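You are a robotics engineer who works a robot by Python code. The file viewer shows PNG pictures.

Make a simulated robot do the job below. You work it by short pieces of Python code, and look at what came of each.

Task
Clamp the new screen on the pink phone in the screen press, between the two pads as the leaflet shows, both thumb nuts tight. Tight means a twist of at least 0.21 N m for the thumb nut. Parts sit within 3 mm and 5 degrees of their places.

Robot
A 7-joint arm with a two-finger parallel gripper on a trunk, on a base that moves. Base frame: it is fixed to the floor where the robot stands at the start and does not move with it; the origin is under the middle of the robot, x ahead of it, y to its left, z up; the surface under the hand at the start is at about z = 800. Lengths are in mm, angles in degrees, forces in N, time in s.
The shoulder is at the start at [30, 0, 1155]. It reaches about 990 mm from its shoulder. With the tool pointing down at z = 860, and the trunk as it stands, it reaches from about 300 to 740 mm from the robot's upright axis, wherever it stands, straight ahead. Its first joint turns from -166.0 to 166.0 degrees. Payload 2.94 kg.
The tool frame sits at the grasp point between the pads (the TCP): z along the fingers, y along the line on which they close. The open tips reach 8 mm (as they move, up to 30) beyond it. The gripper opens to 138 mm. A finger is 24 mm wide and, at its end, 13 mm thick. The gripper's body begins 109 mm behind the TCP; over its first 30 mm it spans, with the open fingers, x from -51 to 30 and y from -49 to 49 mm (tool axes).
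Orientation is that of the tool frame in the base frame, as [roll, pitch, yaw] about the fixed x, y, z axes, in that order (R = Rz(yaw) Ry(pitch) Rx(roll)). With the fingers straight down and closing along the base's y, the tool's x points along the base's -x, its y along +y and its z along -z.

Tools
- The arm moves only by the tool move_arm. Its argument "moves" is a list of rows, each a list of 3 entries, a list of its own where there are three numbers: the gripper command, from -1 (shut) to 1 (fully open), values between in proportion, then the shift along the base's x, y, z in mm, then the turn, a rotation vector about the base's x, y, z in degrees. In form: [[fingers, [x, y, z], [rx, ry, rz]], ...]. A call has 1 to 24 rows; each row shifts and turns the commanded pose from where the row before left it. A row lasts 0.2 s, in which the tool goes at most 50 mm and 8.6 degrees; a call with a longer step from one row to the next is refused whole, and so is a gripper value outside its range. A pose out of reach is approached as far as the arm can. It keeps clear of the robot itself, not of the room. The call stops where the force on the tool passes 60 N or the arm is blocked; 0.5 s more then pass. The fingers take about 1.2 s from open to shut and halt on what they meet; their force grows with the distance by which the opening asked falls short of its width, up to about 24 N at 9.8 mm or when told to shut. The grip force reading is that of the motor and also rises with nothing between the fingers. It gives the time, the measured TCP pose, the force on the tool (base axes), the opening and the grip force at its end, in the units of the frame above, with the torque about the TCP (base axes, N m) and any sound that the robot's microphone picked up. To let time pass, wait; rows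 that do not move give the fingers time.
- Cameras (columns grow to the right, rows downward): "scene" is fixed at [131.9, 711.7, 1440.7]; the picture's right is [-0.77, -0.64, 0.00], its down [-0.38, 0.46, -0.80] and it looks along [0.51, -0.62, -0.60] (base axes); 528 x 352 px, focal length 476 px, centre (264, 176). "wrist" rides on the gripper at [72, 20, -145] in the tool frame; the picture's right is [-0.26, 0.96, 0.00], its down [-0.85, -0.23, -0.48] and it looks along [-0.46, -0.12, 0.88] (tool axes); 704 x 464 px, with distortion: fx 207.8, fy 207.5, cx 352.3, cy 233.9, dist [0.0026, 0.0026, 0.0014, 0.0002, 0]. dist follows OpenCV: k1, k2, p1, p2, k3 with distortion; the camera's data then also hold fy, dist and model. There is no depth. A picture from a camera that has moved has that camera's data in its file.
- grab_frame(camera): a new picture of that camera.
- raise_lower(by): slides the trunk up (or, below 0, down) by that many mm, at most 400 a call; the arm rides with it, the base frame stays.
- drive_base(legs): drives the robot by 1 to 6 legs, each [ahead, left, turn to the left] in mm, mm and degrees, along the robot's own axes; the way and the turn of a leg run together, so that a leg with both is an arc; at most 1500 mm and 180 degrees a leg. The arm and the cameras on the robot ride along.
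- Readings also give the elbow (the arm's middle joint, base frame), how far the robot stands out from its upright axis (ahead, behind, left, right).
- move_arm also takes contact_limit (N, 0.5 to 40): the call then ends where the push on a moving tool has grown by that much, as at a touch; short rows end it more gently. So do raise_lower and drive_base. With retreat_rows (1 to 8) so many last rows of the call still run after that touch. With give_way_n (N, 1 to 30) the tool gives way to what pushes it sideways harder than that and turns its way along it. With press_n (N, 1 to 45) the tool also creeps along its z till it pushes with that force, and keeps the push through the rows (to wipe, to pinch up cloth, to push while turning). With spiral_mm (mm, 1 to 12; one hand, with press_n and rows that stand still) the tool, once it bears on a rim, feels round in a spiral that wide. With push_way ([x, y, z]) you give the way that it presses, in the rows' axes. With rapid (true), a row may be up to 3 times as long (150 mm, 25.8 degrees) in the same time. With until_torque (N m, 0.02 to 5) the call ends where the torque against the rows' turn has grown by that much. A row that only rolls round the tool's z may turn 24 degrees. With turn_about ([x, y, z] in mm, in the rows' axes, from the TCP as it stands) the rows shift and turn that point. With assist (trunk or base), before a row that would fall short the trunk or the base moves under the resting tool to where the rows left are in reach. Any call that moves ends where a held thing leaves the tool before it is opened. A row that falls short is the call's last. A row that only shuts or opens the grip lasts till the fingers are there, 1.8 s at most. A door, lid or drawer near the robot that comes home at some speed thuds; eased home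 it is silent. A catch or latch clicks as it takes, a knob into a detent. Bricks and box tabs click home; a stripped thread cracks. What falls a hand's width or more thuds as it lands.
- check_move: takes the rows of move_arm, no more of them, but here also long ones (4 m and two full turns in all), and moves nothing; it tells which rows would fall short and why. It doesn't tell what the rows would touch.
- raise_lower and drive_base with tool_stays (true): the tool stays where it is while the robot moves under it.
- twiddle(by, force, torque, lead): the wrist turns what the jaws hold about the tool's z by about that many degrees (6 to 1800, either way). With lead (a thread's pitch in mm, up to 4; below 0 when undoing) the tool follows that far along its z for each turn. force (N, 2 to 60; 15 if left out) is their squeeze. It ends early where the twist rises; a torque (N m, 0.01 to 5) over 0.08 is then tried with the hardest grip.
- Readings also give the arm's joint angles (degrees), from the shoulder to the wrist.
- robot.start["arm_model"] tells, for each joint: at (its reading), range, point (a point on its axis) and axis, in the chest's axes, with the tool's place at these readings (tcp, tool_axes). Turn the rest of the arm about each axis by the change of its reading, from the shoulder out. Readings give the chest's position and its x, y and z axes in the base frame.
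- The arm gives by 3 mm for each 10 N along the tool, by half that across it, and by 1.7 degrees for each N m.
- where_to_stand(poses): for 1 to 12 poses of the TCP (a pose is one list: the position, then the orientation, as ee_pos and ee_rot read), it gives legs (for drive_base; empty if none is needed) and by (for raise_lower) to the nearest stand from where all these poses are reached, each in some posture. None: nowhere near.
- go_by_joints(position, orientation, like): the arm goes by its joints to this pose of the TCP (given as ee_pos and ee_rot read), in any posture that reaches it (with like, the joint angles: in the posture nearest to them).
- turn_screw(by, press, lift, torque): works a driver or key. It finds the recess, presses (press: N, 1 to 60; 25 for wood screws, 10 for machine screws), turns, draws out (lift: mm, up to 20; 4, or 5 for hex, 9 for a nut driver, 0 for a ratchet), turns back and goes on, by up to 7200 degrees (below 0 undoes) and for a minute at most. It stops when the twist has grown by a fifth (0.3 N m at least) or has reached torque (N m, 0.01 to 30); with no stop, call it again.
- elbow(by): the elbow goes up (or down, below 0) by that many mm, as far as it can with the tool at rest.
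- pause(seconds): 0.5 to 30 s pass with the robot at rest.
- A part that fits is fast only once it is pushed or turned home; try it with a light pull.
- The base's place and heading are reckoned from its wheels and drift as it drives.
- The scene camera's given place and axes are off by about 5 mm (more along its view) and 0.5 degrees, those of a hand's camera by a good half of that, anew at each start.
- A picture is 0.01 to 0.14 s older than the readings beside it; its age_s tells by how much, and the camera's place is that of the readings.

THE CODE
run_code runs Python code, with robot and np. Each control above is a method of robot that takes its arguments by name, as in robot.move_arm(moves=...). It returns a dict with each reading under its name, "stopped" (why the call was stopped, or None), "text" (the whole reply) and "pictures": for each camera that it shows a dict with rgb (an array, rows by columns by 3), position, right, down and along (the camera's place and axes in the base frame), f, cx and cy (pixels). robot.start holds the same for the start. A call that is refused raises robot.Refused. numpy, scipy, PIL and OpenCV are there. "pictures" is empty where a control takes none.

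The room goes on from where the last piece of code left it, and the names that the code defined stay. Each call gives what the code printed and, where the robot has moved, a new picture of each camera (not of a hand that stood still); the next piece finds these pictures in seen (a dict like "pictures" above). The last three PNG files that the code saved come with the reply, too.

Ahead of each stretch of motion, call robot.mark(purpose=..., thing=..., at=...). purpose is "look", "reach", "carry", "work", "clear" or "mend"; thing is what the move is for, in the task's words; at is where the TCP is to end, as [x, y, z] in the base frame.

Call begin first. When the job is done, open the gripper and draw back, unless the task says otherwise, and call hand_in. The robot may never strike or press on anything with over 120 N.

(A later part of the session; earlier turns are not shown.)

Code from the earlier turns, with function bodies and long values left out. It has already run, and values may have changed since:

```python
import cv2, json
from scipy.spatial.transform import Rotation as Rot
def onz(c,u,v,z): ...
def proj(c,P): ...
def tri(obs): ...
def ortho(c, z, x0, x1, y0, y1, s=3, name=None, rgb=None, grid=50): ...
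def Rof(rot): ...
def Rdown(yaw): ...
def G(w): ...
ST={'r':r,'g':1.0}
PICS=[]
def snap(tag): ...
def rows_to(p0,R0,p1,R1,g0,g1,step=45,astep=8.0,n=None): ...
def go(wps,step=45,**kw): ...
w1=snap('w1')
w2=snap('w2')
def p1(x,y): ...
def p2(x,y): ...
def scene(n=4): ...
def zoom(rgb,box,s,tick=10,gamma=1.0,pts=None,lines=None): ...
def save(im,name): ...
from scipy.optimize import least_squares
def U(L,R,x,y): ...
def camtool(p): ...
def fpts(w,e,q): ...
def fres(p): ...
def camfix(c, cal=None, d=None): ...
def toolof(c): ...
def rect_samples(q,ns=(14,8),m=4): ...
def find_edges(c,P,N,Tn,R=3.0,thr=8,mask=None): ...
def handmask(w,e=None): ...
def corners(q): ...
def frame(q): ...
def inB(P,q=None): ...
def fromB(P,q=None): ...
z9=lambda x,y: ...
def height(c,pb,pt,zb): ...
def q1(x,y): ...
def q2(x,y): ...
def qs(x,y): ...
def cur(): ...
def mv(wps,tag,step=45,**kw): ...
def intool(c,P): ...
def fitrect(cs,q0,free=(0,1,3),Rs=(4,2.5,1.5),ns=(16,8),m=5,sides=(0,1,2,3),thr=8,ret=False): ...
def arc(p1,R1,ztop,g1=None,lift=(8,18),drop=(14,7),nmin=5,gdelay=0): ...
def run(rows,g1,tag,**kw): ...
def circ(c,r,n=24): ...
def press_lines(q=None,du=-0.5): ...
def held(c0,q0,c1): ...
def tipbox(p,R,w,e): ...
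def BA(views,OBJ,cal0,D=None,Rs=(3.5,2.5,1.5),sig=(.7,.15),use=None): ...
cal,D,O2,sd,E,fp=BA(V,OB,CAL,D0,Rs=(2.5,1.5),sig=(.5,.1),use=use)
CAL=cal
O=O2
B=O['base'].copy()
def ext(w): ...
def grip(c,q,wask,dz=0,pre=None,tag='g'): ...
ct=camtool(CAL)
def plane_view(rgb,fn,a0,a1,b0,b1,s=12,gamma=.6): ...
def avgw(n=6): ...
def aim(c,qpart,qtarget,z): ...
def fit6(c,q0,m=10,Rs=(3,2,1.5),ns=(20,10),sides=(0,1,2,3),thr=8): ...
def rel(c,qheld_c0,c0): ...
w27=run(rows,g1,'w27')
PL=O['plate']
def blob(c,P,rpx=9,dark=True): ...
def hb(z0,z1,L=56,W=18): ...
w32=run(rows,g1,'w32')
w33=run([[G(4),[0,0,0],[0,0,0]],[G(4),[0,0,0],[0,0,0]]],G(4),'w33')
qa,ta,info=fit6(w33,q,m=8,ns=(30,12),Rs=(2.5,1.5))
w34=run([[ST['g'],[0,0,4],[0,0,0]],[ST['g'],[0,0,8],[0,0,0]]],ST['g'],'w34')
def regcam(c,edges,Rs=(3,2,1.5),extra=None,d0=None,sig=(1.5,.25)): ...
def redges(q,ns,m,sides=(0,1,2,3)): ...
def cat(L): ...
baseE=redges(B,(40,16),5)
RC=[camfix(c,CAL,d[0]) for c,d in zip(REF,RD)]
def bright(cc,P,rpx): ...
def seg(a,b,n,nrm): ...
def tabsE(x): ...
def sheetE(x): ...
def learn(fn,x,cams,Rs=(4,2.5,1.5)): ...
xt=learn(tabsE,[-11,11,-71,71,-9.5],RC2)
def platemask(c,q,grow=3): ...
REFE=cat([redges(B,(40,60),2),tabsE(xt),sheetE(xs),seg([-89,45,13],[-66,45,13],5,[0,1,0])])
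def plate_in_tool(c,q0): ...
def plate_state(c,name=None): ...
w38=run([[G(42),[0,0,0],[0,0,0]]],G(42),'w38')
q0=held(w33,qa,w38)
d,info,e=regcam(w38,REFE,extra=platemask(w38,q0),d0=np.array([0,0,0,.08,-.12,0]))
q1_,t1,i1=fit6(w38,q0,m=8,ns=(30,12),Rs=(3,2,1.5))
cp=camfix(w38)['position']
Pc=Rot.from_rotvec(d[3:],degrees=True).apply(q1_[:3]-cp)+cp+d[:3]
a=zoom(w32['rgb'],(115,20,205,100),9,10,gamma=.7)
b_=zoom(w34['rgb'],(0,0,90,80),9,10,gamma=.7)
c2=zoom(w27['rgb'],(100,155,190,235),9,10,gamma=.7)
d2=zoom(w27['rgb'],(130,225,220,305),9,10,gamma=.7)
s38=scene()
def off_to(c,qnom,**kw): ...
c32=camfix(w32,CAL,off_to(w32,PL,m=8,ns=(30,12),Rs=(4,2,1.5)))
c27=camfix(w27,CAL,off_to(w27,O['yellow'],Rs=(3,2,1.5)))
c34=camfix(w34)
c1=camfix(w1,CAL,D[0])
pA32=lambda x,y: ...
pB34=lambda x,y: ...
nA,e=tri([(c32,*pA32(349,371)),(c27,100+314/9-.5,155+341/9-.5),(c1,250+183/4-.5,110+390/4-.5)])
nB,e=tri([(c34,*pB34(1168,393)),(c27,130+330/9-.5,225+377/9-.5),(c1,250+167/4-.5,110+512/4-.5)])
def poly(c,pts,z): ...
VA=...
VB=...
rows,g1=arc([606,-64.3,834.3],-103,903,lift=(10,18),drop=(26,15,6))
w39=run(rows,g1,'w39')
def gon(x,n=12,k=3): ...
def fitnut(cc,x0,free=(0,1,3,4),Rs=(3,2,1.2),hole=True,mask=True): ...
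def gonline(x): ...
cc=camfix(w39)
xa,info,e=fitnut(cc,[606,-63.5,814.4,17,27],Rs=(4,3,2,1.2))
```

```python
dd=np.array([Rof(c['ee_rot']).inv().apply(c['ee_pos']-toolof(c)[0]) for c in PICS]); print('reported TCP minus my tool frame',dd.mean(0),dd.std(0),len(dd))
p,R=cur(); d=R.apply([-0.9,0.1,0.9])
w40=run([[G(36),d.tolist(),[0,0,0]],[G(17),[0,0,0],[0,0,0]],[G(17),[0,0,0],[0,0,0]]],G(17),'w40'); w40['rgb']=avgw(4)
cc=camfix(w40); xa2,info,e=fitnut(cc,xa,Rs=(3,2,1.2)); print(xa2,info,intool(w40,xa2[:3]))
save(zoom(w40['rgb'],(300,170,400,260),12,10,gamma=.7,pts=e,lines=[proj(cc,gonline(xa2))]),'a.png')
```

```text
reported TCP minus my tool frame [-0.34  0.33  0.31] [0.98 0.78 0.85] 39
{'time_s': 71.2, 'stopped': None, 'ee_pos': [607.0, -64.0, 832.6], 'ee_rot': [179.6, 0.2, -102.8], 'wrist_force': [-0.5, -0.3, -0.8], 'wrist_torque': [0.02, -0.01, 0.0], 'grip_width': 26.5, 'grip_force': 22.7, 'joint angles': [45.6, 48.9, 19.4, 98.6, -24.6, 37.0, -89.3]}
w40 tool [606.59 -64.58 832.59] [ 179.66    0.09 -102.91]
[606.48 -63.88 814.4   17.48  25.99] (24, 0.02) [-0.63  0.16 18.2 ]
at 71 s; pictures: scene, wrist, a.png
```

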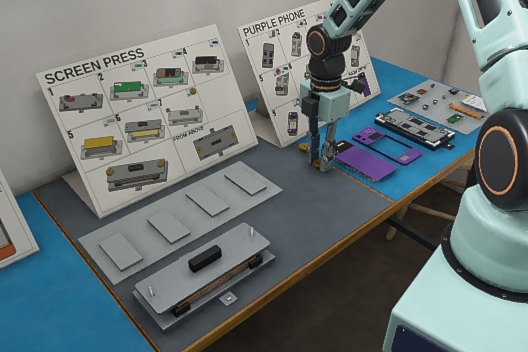

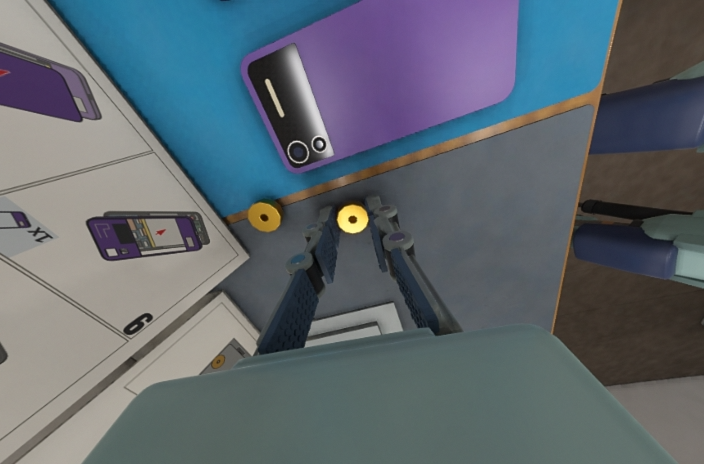

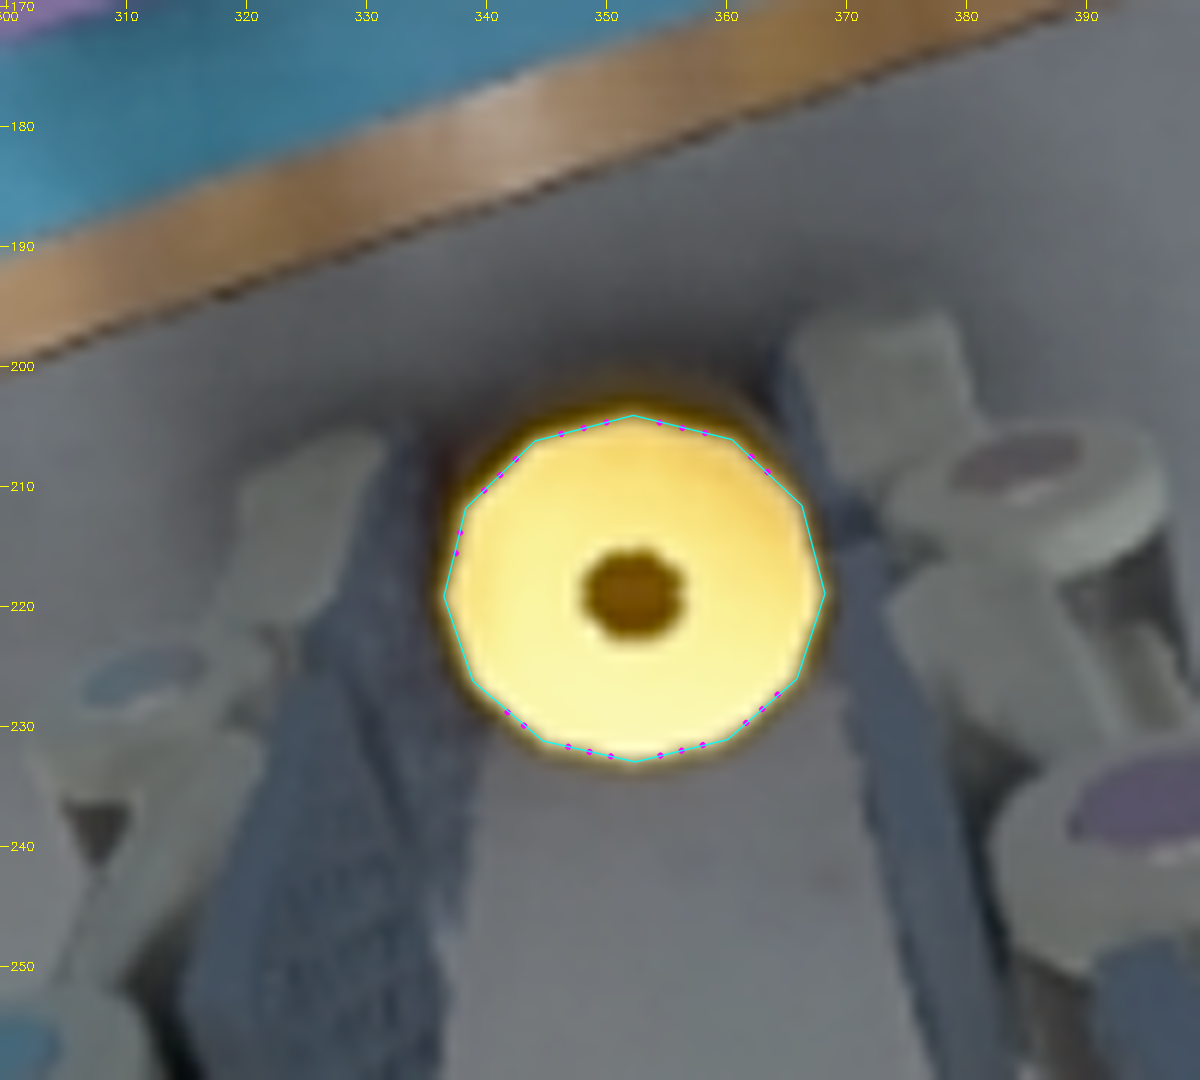

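```python
ct=camtool(CAL)
def nut_in_tool(c,z,x0=None):
    x,info,e=fitnut(dict(ct,rgb=c['rgb'],w=c['w']),[-0.8,0,z,0,26.1] if x0 is None else x0,Rs=(3,2,1.2)); return x,info,e
xn,info,e=nut_in_tool(w40,18.9); print(xn,info)
SL=np.array([104.3,0.1,44.5]); SR=np.array([-103.6,0.2,44.5])
R1=Rdown(-103); p1_=fromB(SL)+[0,0,5.5]-R1.apply([xn[0],xn[1],33.9]); print(p1_)
robot.mark(purpose="carry",thing="thumb nut",at=[586,440,890])
rows,g1=arc(p1_,R1,916,lift=(10,22),drop=(9,4))
print(len(rows))
w41=run(rows,g1,'w41'); w41['rgb']=avgw(4)
print(nut_in_tool(w41,18.9)[:2])
save(zoom(w41['rgb'],(230,60,470,320),5,10,gamma=.7),'a.png')
s=scene(); save(zoom(s['rgb'],(115,245,195,325),14,10,gamma=.7),'b.png')
```

```text
[-0.94  0.07 18.9  -0.39 26.1 ] (24, 0.03)
[586.24 439.56 896.32]
20
{'time_s': 75.7, 'stopped': None, 'ee_pos': [586.5, 440.5, 896.2], 'ee_rot': [-179.7, 0.0, -103.0], 'wrist_force': [0.0, 0.0, -0.9], 'wrist_torque': [0.0, -0.04, -0.02], 'grip_width': 26.5, 'grip_force': 22.6, 'joint angles': [-11.2, 38.7, 24.0, 106.0, -23.6, 40.0, -28.0]}
w41 tool [586.83 439.91 896.64] [-179.77    0.05 -103.05]
(array([-0.9 ,  0.16, 18.9 , -0.29, 25.92]), (24, 0.07))
at 76 s; pictures: scene, wrist, a.png, b.png
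```

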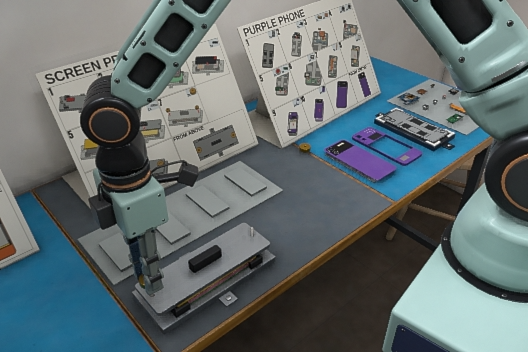

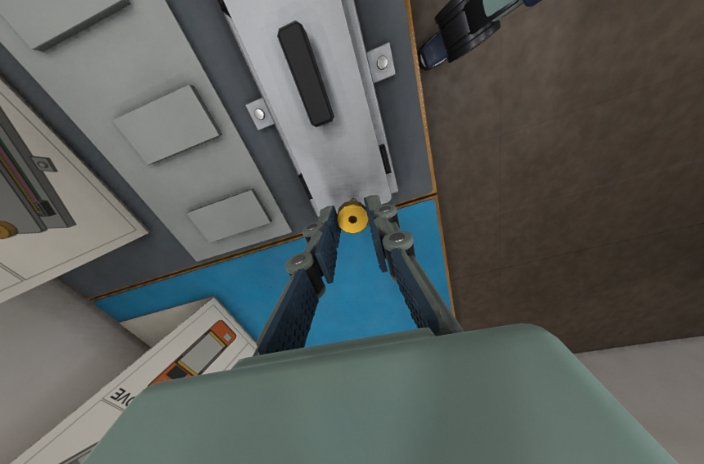

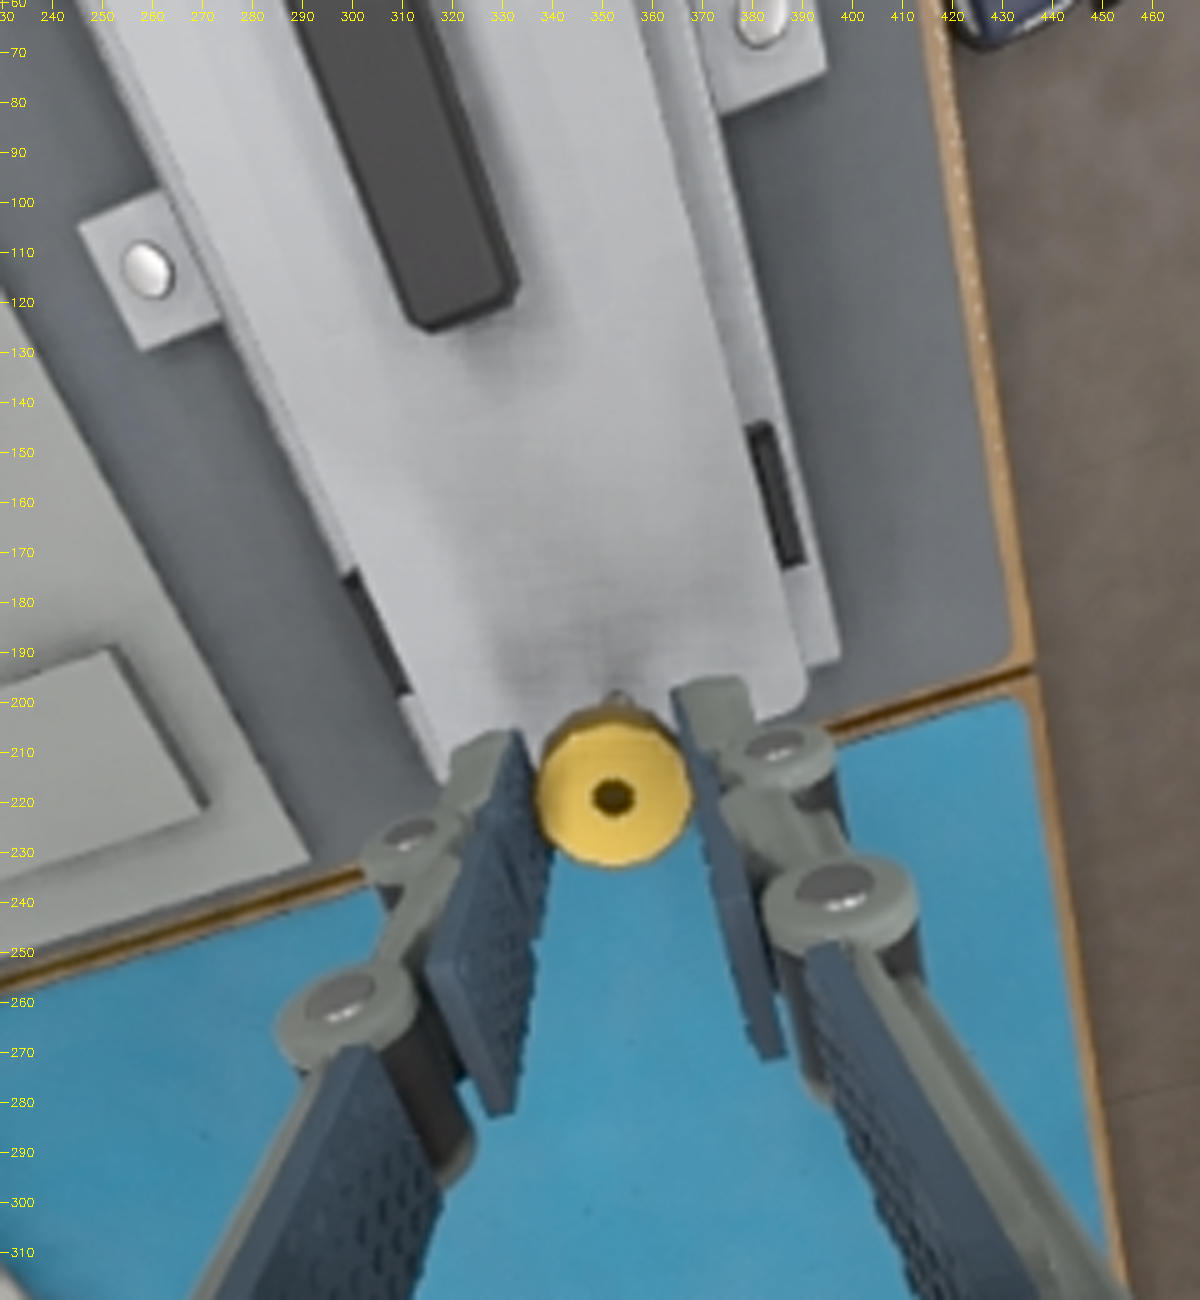

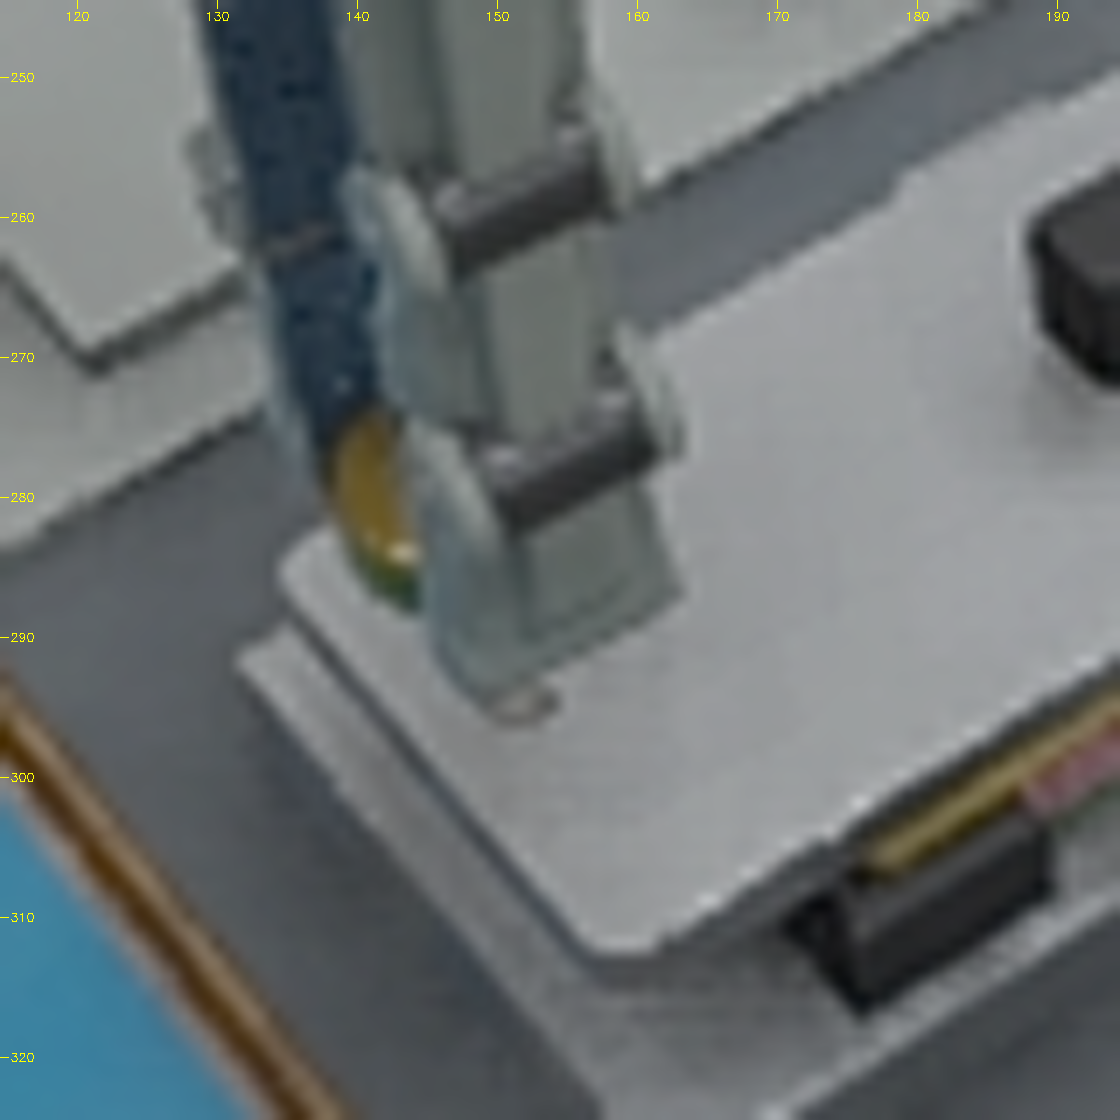

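```python
PLQ=PL.copy(); PLQ[:3]=fromB([-0.58,0.24,25.5]); PLQ[3]=B[3]-0.02
def edges_for(c):
    # reference edges, with those hidden by the top plate dropped
    P,N,Tn=cat([REFE,seg([66,45,13],[89,45,13],5,[0,1,0])]); m=platemask(c,PLQ,2); uv=proj(camfix(c),P); pi=np.clip(uv.round().astype(int),0,[703,463]); k=~m[pi[:,1],pi[:,0]]
    return P[k],N[k],Tn[k]
def reg(c):
    d,info,e=regcam(c,edges_for(c),d0=np.array([0,0,0,.08,-.05,0])); return camfix(c,CAL,d),d,info,e
def toB(c,d,Pt):
    p,R=toolof(c); cp=camfix(c)['position']; return inB(Rot.from_rotvec(d[3:],degrees=True).apply(p+R.apply(Pt)-cp)+cp+d[:3])
c38,d38,i38,e38=reg(w38)
c2r=camfix(w2,CAL,regcam(w2,cat([baseE,tabsE(xt)]))[0]); c1r=camfix(w1,CAL,regcam(w1,cat([baseE,tabsE(xt)]))[0])
def cr(c,P,h=9,s=22):
    u,v=proj(c,P)[0]; x0,y0=int(u)-h,int(v)-h
    return zoom(c['rgb'],(x0,y0,x0+2*h,y0+2*h),s,5,gamma=1.3,lines=[proj(c,circ(P,2))])
ims=[[cr(c,fromB([sg*104,0,44.5])) for c in (c2r,c1r,c38,RC[7])] for sg in (1,-1)]
save(np.vstack([np.hstack(r_) for r_ in ims]),'a.png')
c41,d41,i41,e41=reg(w41); print(d41,i41)
print('nut top',toB(w41,d41,[xn[0],xn[1],18.9]),'bottom',toB(w41,d41,[xn[0],xn[1],33.9]))
save(zoom(w41['rgb'],(330,185,375,240),18,5,gamma=.8,lines=[proj(c41,circ(fromB([104,0,25.5]),3)),proj(c41,circ(fromB([103.4,0.24,25.5]),3.55))]),'b.png')
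```

```text
[ 0.25 -1.1   1.24  0.11  0.09 -0.01] (132, 0.08)
nut top [103.97  -0.63  66.63] bottom [104.01  -0.66  51.63]
at 76 s; pictures: a.png, b.png
```

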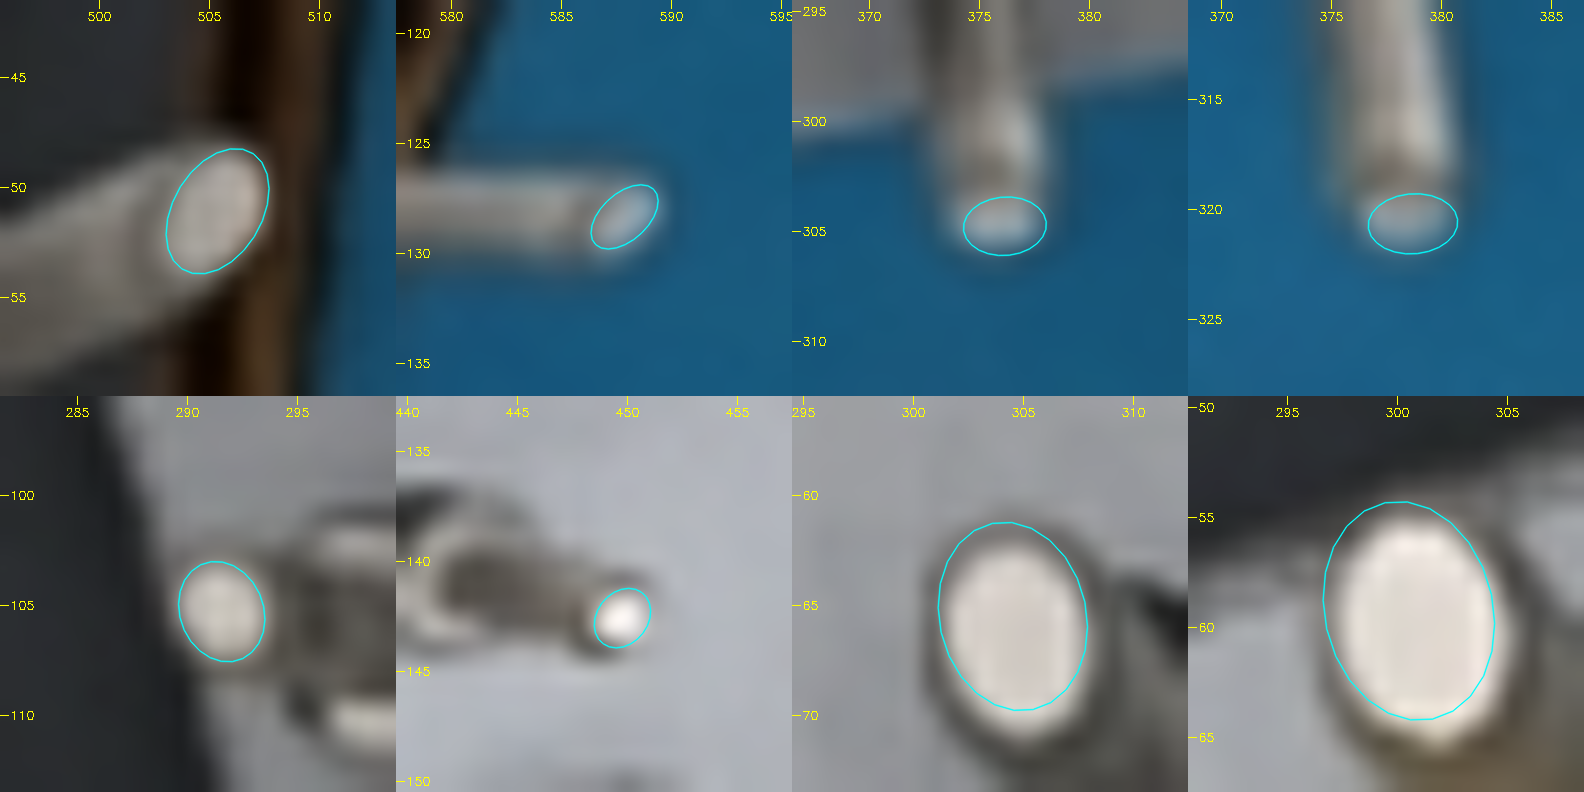

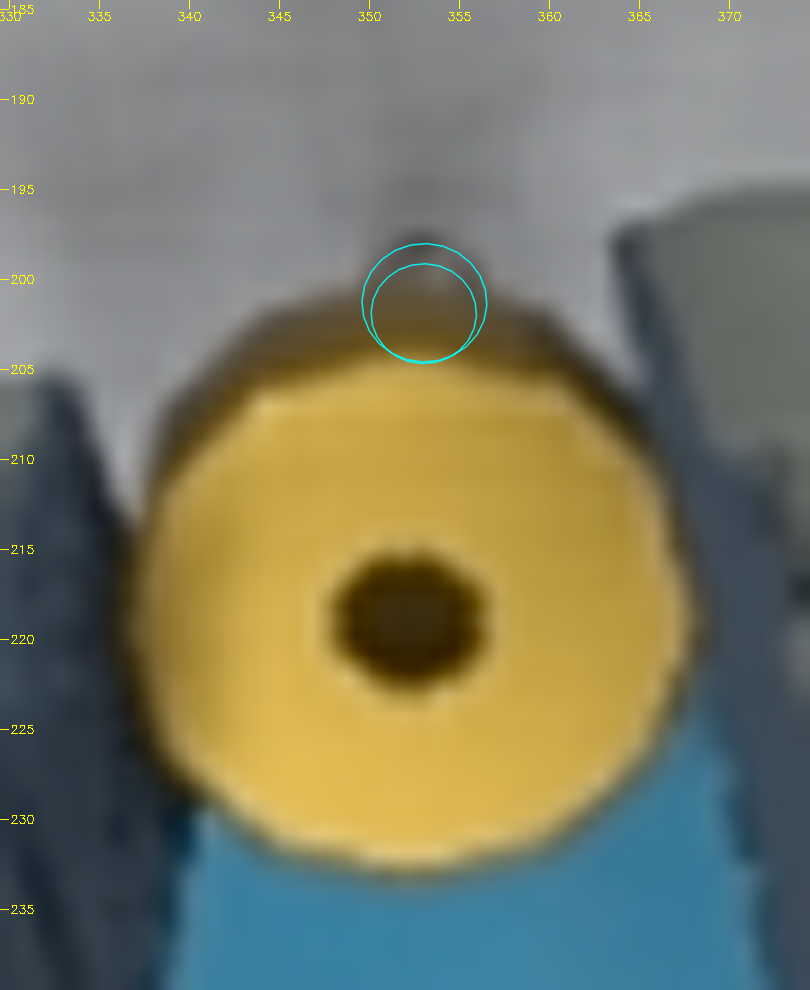

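```python
SL=np.array([103.9,0.0,44.5]); SR=np.array([-103.75,0.15,44.5])
d=fromB([0,0.3,-4])-B[:3]
rows=[[ST['g'],d.tolist(),[0,0,0]]]+[[ST['g'],[0,0,-2.5],[0,0,0]]]*7
w42=run(rows,ST['g'],'w42',contact_limit=5); w42['rgb']=avgw(3)
c42,d42,i42,e42=reg(w42); print(d42,i42,nut_in_tool(w42,18.9)[:2])
print('nut top',toB(w42,d42,[xn[0],xn[1],18.9]),'bottom',toB(w42,d42,[xn[0],xn[1],33.9]))
save(zoom(w42['rgb'],(320,185,385,245),14,5,gamma=.8),'b.png')
```

```text
{'time_s': 77.1, 'stopped': "stopped in row 5: the force on the tool changed by as much as was asked; the commanded pose now lies on the row's line, as far along as the tool got", 'ee_pos': [585.5, 441.2, 889.6], 'ee_rot': [-179.8, -0.1, -103.0], 'wrist_force': [1.7, 0.9, -1.0], 'wrist_torque': [0.01, -0.02, -0.05], 'grip_width': 26.0, 'grip_force': 21.0, 'joint angles': [-11.7, 39.5, 23.5, 106.0, -24.0, 39.2, -27.5]}
w42 tool [586.72 441.68 889.53] [-179.74    0.03 -102.98]
time_s: 77.1
ee_pos: [585.5, 441.2, 889.6]
ee_rot: [-179.8, -0.1, -103.0]
wrist_force: [1.7, 0.9, -1.0]
wrist_torque: [0.01, -0.02, -0.05]
grip_width: 26.0
grip_force: 21.0
joint angles: [-11.7, 39.5, 23.5, 106.0, -24.0, 39.2, -27.5]
elbow: [412.2, 263.0, 1411.3]
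joints allow a turn about the tool's z of: [270.0, -170.0]
trunk travel left (down, up): [-375.0, 78.0]
robot x, y, heading: [136.7, 197.4, 0.3]
stands out: [501.0, 283.0, 295.0, 283.0]
chest position: [139.0, 199.0, 1154.2]
chest axes: [[1.0, 0.0042, -0.0002], [-0.0042, 1.0, -0.0001], [0.0002, 0.0001, 1.0]]
stopped in row 5: the force on the tool changed by as much as was asked; the commanded pose now lies on the row's line, as far along as the tool got
[-0.11 -1.72  0.94  0.16  0.11 -0.07] (126, 0.06) (array([-1.01, -0.07, 18.9 , -9.09, 25.51]), (25, 0.06))
nut top [105.12   0.    59.27] bottom [105.16  -0.03  44.27]
at 77 s; pictures: scene, wrist, b.png
```

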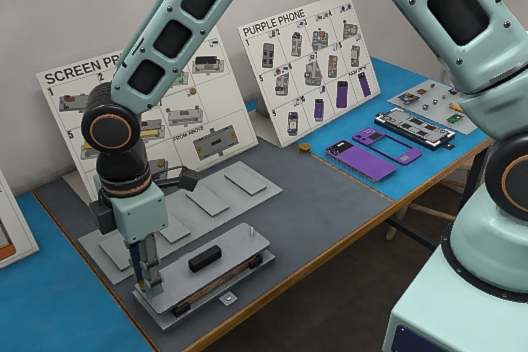

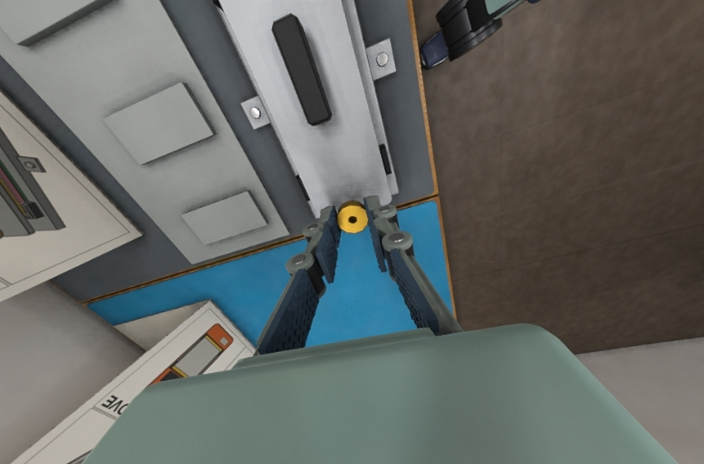

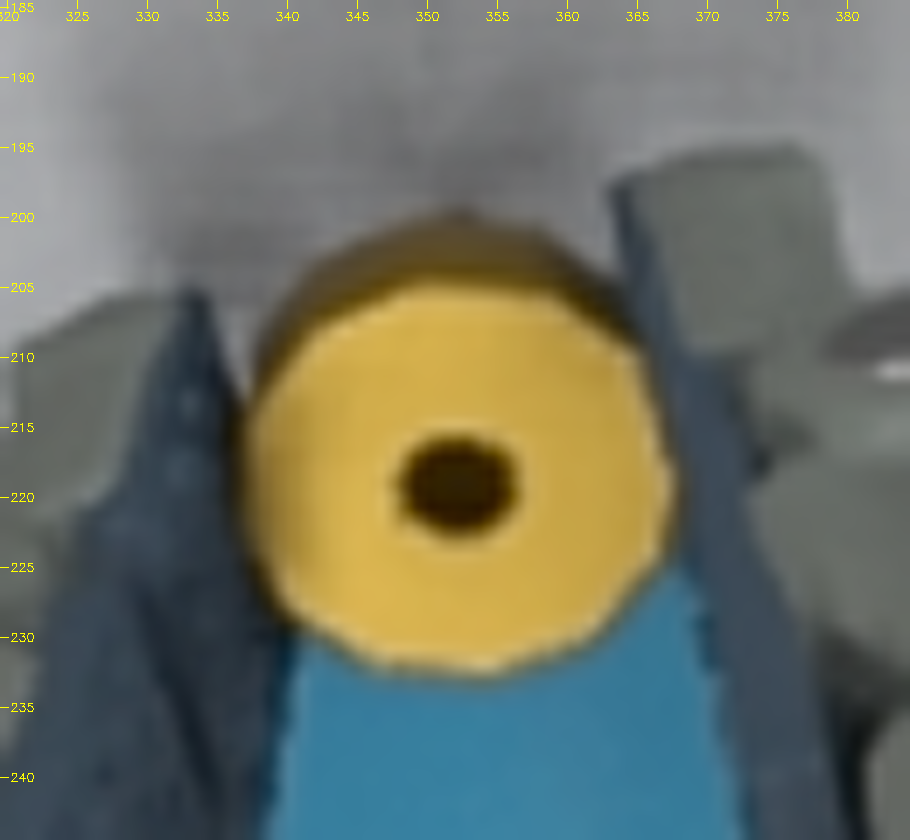

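```python
def gon6(x,k=5):
    # tool frame: centre, spin, across flats, tilts about tool x and y (deg)
    P,N,T=gon([0,0,0,x[3],x[4]],k=k); R=Rot.from_rotvec([x[5],x[6],0],degrees=True); return R.apply(P)+x[:3],R.apply(N),R.apply(T)
def fitnut6(c,x0,free,Rs=(2.5,1.5,1.2)):
    cc=dict(ct,rgb=c['rgb']); x=np.array(x0,float); free=list(free)
    for R in Rs:
        e,n,ok=find_edges(cc,*gon6(x),R,6,None)
        def res(y):
            x2=x.copy(); x2[free]=y; return np.r_[((proj(cc,gon6(x2)[0])-e)*n).sum(1)[ok],(y-x[free])*.005]
        s=least_squares(res,x[free],loss='cauchy',f_scale=.3); x[free]=s.x
    return x,(int(ok.sum()),round(float(np.median(abs(s.fun))),2))
def nutlines(x,h=10):
    R=Rot.from_rotvec([x[5],x[6],0],degrees=True)
    return [proj(ct,R.apply(gonline([0,0,z,x[3],a]))+x[:3]) for z,a in ((0,x[4]),(h,27))]
xA=fitnut6(w41,[-.9,.1,18.9,0,26,0,0],(0,1,3,4,5,6)); print(xA)
xB=fitnut6(w42,[-1,0,18.9,-9,xA[0][4],0,0],(0,1,2,3,5,6)); print(xB)
w42b=dict(w42); w42b['rgb']=avgw(8)
save(np.vstack([np.hstack([zoom(c['rgb'],(328,192,378,240),15,5,gamma=.8,lines=l) for c,l in ((w41,a),(w42b,b))]) for a,b in ((None,None),(nutlines(xA[0]),nutlines(xB[0])))]),'a.png')
s=scene(6); save(zoom(s['rgb'],(125,265,175,310),24,10,gamma=.7),'b.png')
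```

```text
(array([-0.86,  0.09, 18.9 ,  0.47, 25.62,  2.51, -1.56]), (60, 0.08))
(array([-0.97,  0.  , 18.74, -8.51, 25.62,  1.75,  1.34]), (60, 0.09))
at 77 s; pictures: a.png, b.png
```

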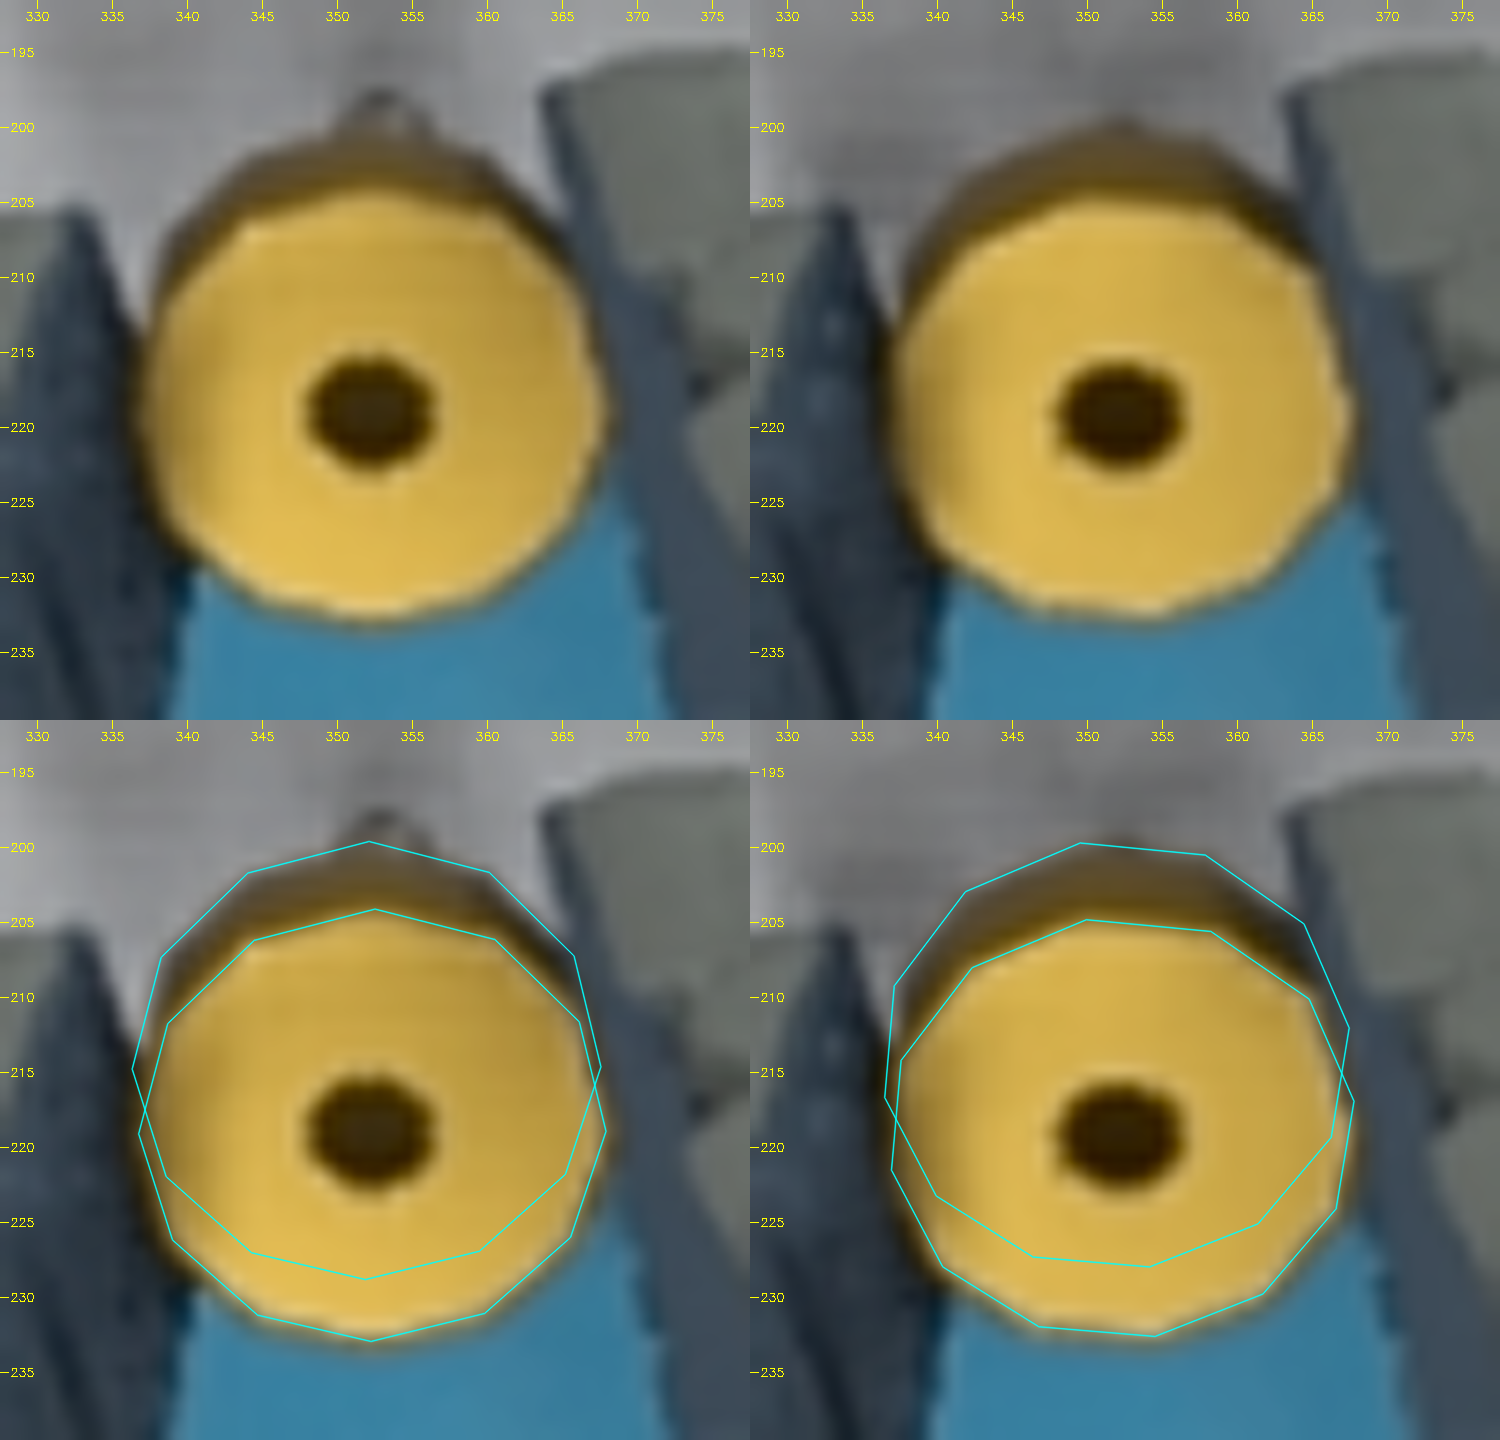

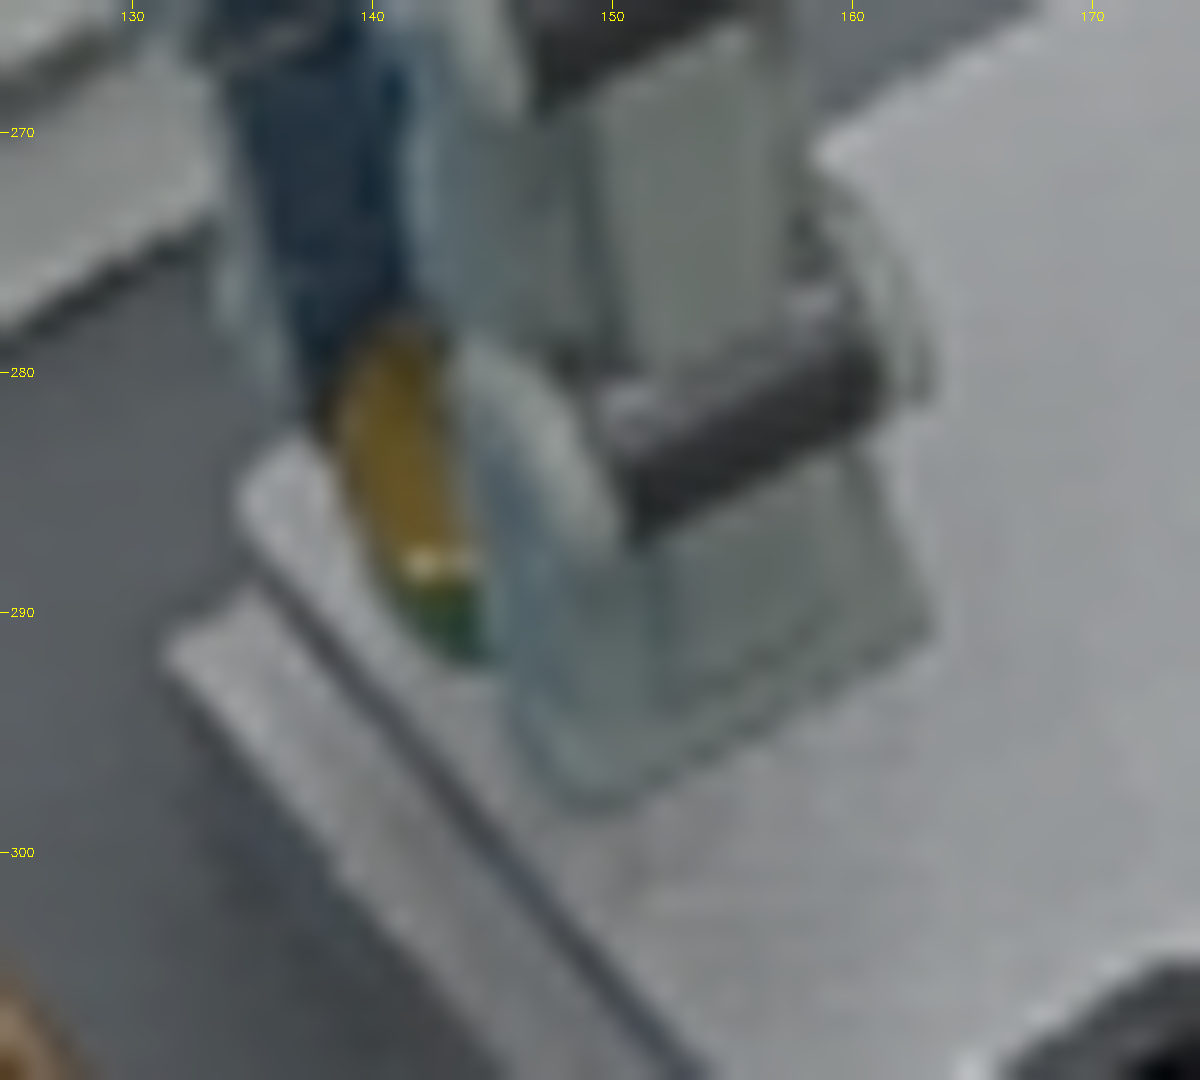

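```python
robot.mark(purpose="work",thing="thumb nut",at=[586,440,872])
d=fromB([-0.9,0,-1.2])-B[:3]
w43=run([[ST['g'],d.tolist(),[0,0,0]],[ST['g'],[0,0,0],[0,0,0]],[ST['g'],[0,0,0],[0,0,0]]],ST['g'],'w43'); w43['rgb']=avgw(6)
print(ST['r']['text'])
def nutstate(c,x0,name=None):
    cc,d,i,e=reg(c); x,info=fitnut6(c,x0,(0,1,2,3,5,6)); 
    print('reg',d,i,'\nnut in tool',x,info,'\nnut top in press',toB(c,d,x[:3]),'tool axis at z=24',toB(c,d,[0,0,24]))
    if name: save(np.hstack([zoom(c['rgb'],(328,192,378,240),15,5,gamma=.8,lines=l) for l in (None,nutlines(x,9))]),name)
    return x,cc,d
xC,c43,d43=nutstate(w43,xB[0],'a.png')
```

```text
{'time_s': 77.8, 'stopped': None, 'ee_pos': [585.2, 440.6, 888.5], 'ee_rot': [-179.8, 0.0, -103.0], 'wrist_force': [0.1, -0.4, -1.4], 'wrist_torque': [0.0, 0.0, 0.02], 'grip_width': 26.0, 'grip_force': 20.3, 'joint angles': [-11.6, 39.6, 23.5, 106.1, -24.0, 39.0, -27.6]}
w43 tool [585.87 440.17 888.96] [-179.83   -0.   -102.98]
time_s: 77.8
ee_pos: [585.2, 440.6, 888.5]
ee_rot: [-179.8, 0.0, -103.0]
wrist_force: [0.1, -0.4, -1.4]
mean force: [0.34, 0.07, -0.78]
wrist_torque: [0.0, 0.0, 0.02]
grip_width: 26.0
grip_force: 20.3
joint angles: [-11.6, 39.6, 23.5, 106.1, -24.0, 39.0, -27.6]
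elbow: [414.0, 265.4, 1411.5]
joints allow a turn about the tool's z of: [270.0, -170.0]
trunk travel left (down, up): [-375.0, 78.0]
robot x, y, heading: [136.7, 197.4, 0.3]
stands out: [501.0, 283.0, 294.0, 283.0]
chest position: [138.9, 199.0, 1154.2]
chest axes: [[1.0, 0.0042, 0.0], [-0.0042, 1.0, 0.0], [0.0, 0.0, 1.0]]
reg [ 0.26 -1.76  0.3   0.19  0.02 -0.09] (126, 0.08) 
nut in tool [-0.97 -0.   18.74 -8.5  25.62  1.68  1.37] (60, 0.07) 
nut top in press [103.63  -0.07  58.3 ] tool axis at z=24 [102.68  -0.02  53.04]
at 78 s; pictures: scene, wrist, a.png
```

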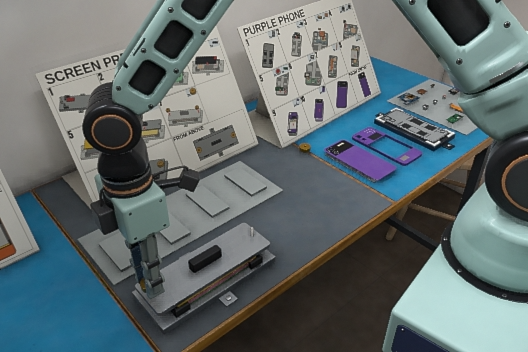

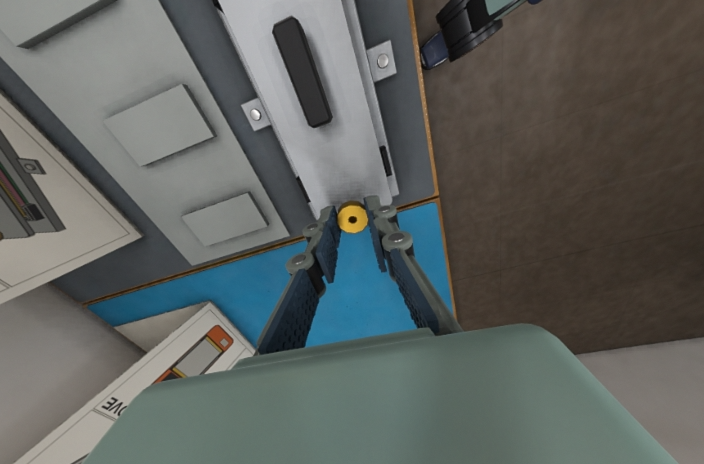

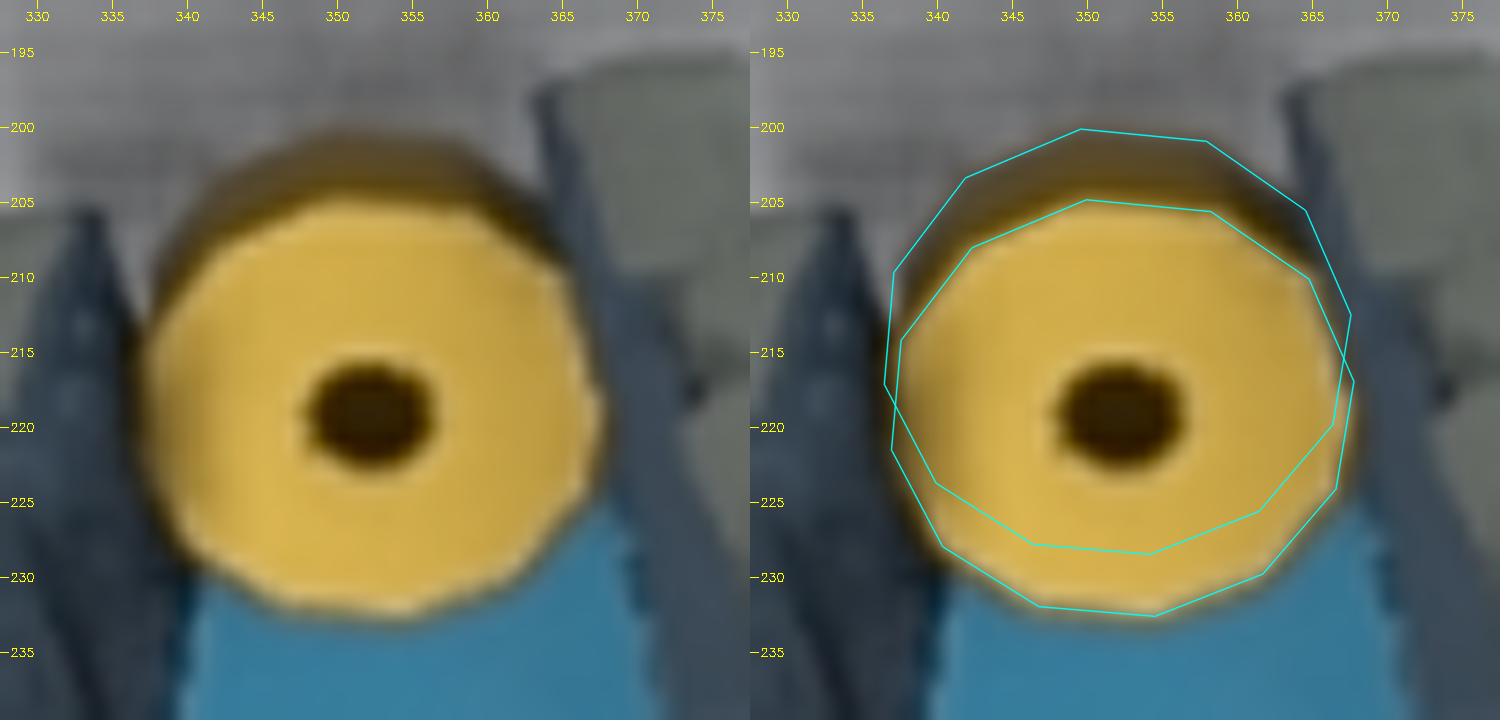

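```python
d=fromB([0.35,0,-1.5])-B[:3]
rows=[[ST['g'],d.tolist(),[0,0,0]]]+[[ST['g'],[0,0,-1.5],[0,0,0]]]*11
w44=run(rows,ST['g'],'w44',contact_limit=4); w44['rgb']=avgw(6)
xD,c44,d44=nutstate(w44,xC,'a.png')
```

```text
{'time_s': 80.5, 'stopped': "stopped in row 11: the force on the tool changed by as much as was asked; the commanded pose now lies on the row's line, as far along as the tool got", 'ee_pos': [585.4, 440.6, 875.2], 'ee_rot': [-179.8, 0.0, -103.0], 'wrist_force': [0.2, -0.1, -0.2], 'wrist_torque': [0.01, -0.01, 0.02], 'grip_width': 26.0, 'grip_force': 20.6, 'joint angles': [-12.2, 41.1, 22.7, 106.1, -24.7, 37.5, -27.1]}
w44 tool [585.9  439.27 876.84] [-179.84   -0.01 -103.12]
time_s: 80.5
ee_pos: [585.4, 440.6, 875.2]
ee_rot: [-179.8, 0.0, -103.0]
wrist_force: [0.2, -0.1, -0.2]
wrist_torque: [0.01, -0.01, 0.02]
grip_width: 26.0
grip_force: 20.6
joint angles: [-12.2, 41.1, 22.7, 106.1, -24.7, 37.5, -27.1]
elbow: [420.7, 268.4, 1407.3]
joints allow a turn about the tool's z of: [270.0, -170.0]
trunk travel left (down, up): [-375.0, 78.0]
robot x, y, heading: [136.7, 197.4, 0.3]
stands out: [501.0, 283.0, 294.0, 283.0]
chest position: [138.8, 199.0, 1154.2]
chest axes: [[1.0, 0.0042, 0.0], [-0.0042, 1.0, 0.0], [0.0, 0.0, 1.0]]
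stopped in row 11: the force on the tool changed by as much as was asked; the commanded pose now lies on the row's line, as far along as the tool got
reg [ 0.48 -0.92 -0.6   0.22  0.01  0.06] (115, 0.08) 
nut in tool [-0.56 -0.08 19.01 -6.98 25.62  0.6  -2.26] (60, 0.06) 
nut top in press [103.36  -0.21  45.06] tool axis at z=24 [102.83  -0.1   40.07]
at 81 s; pictures: scene, wrist, a.png
```

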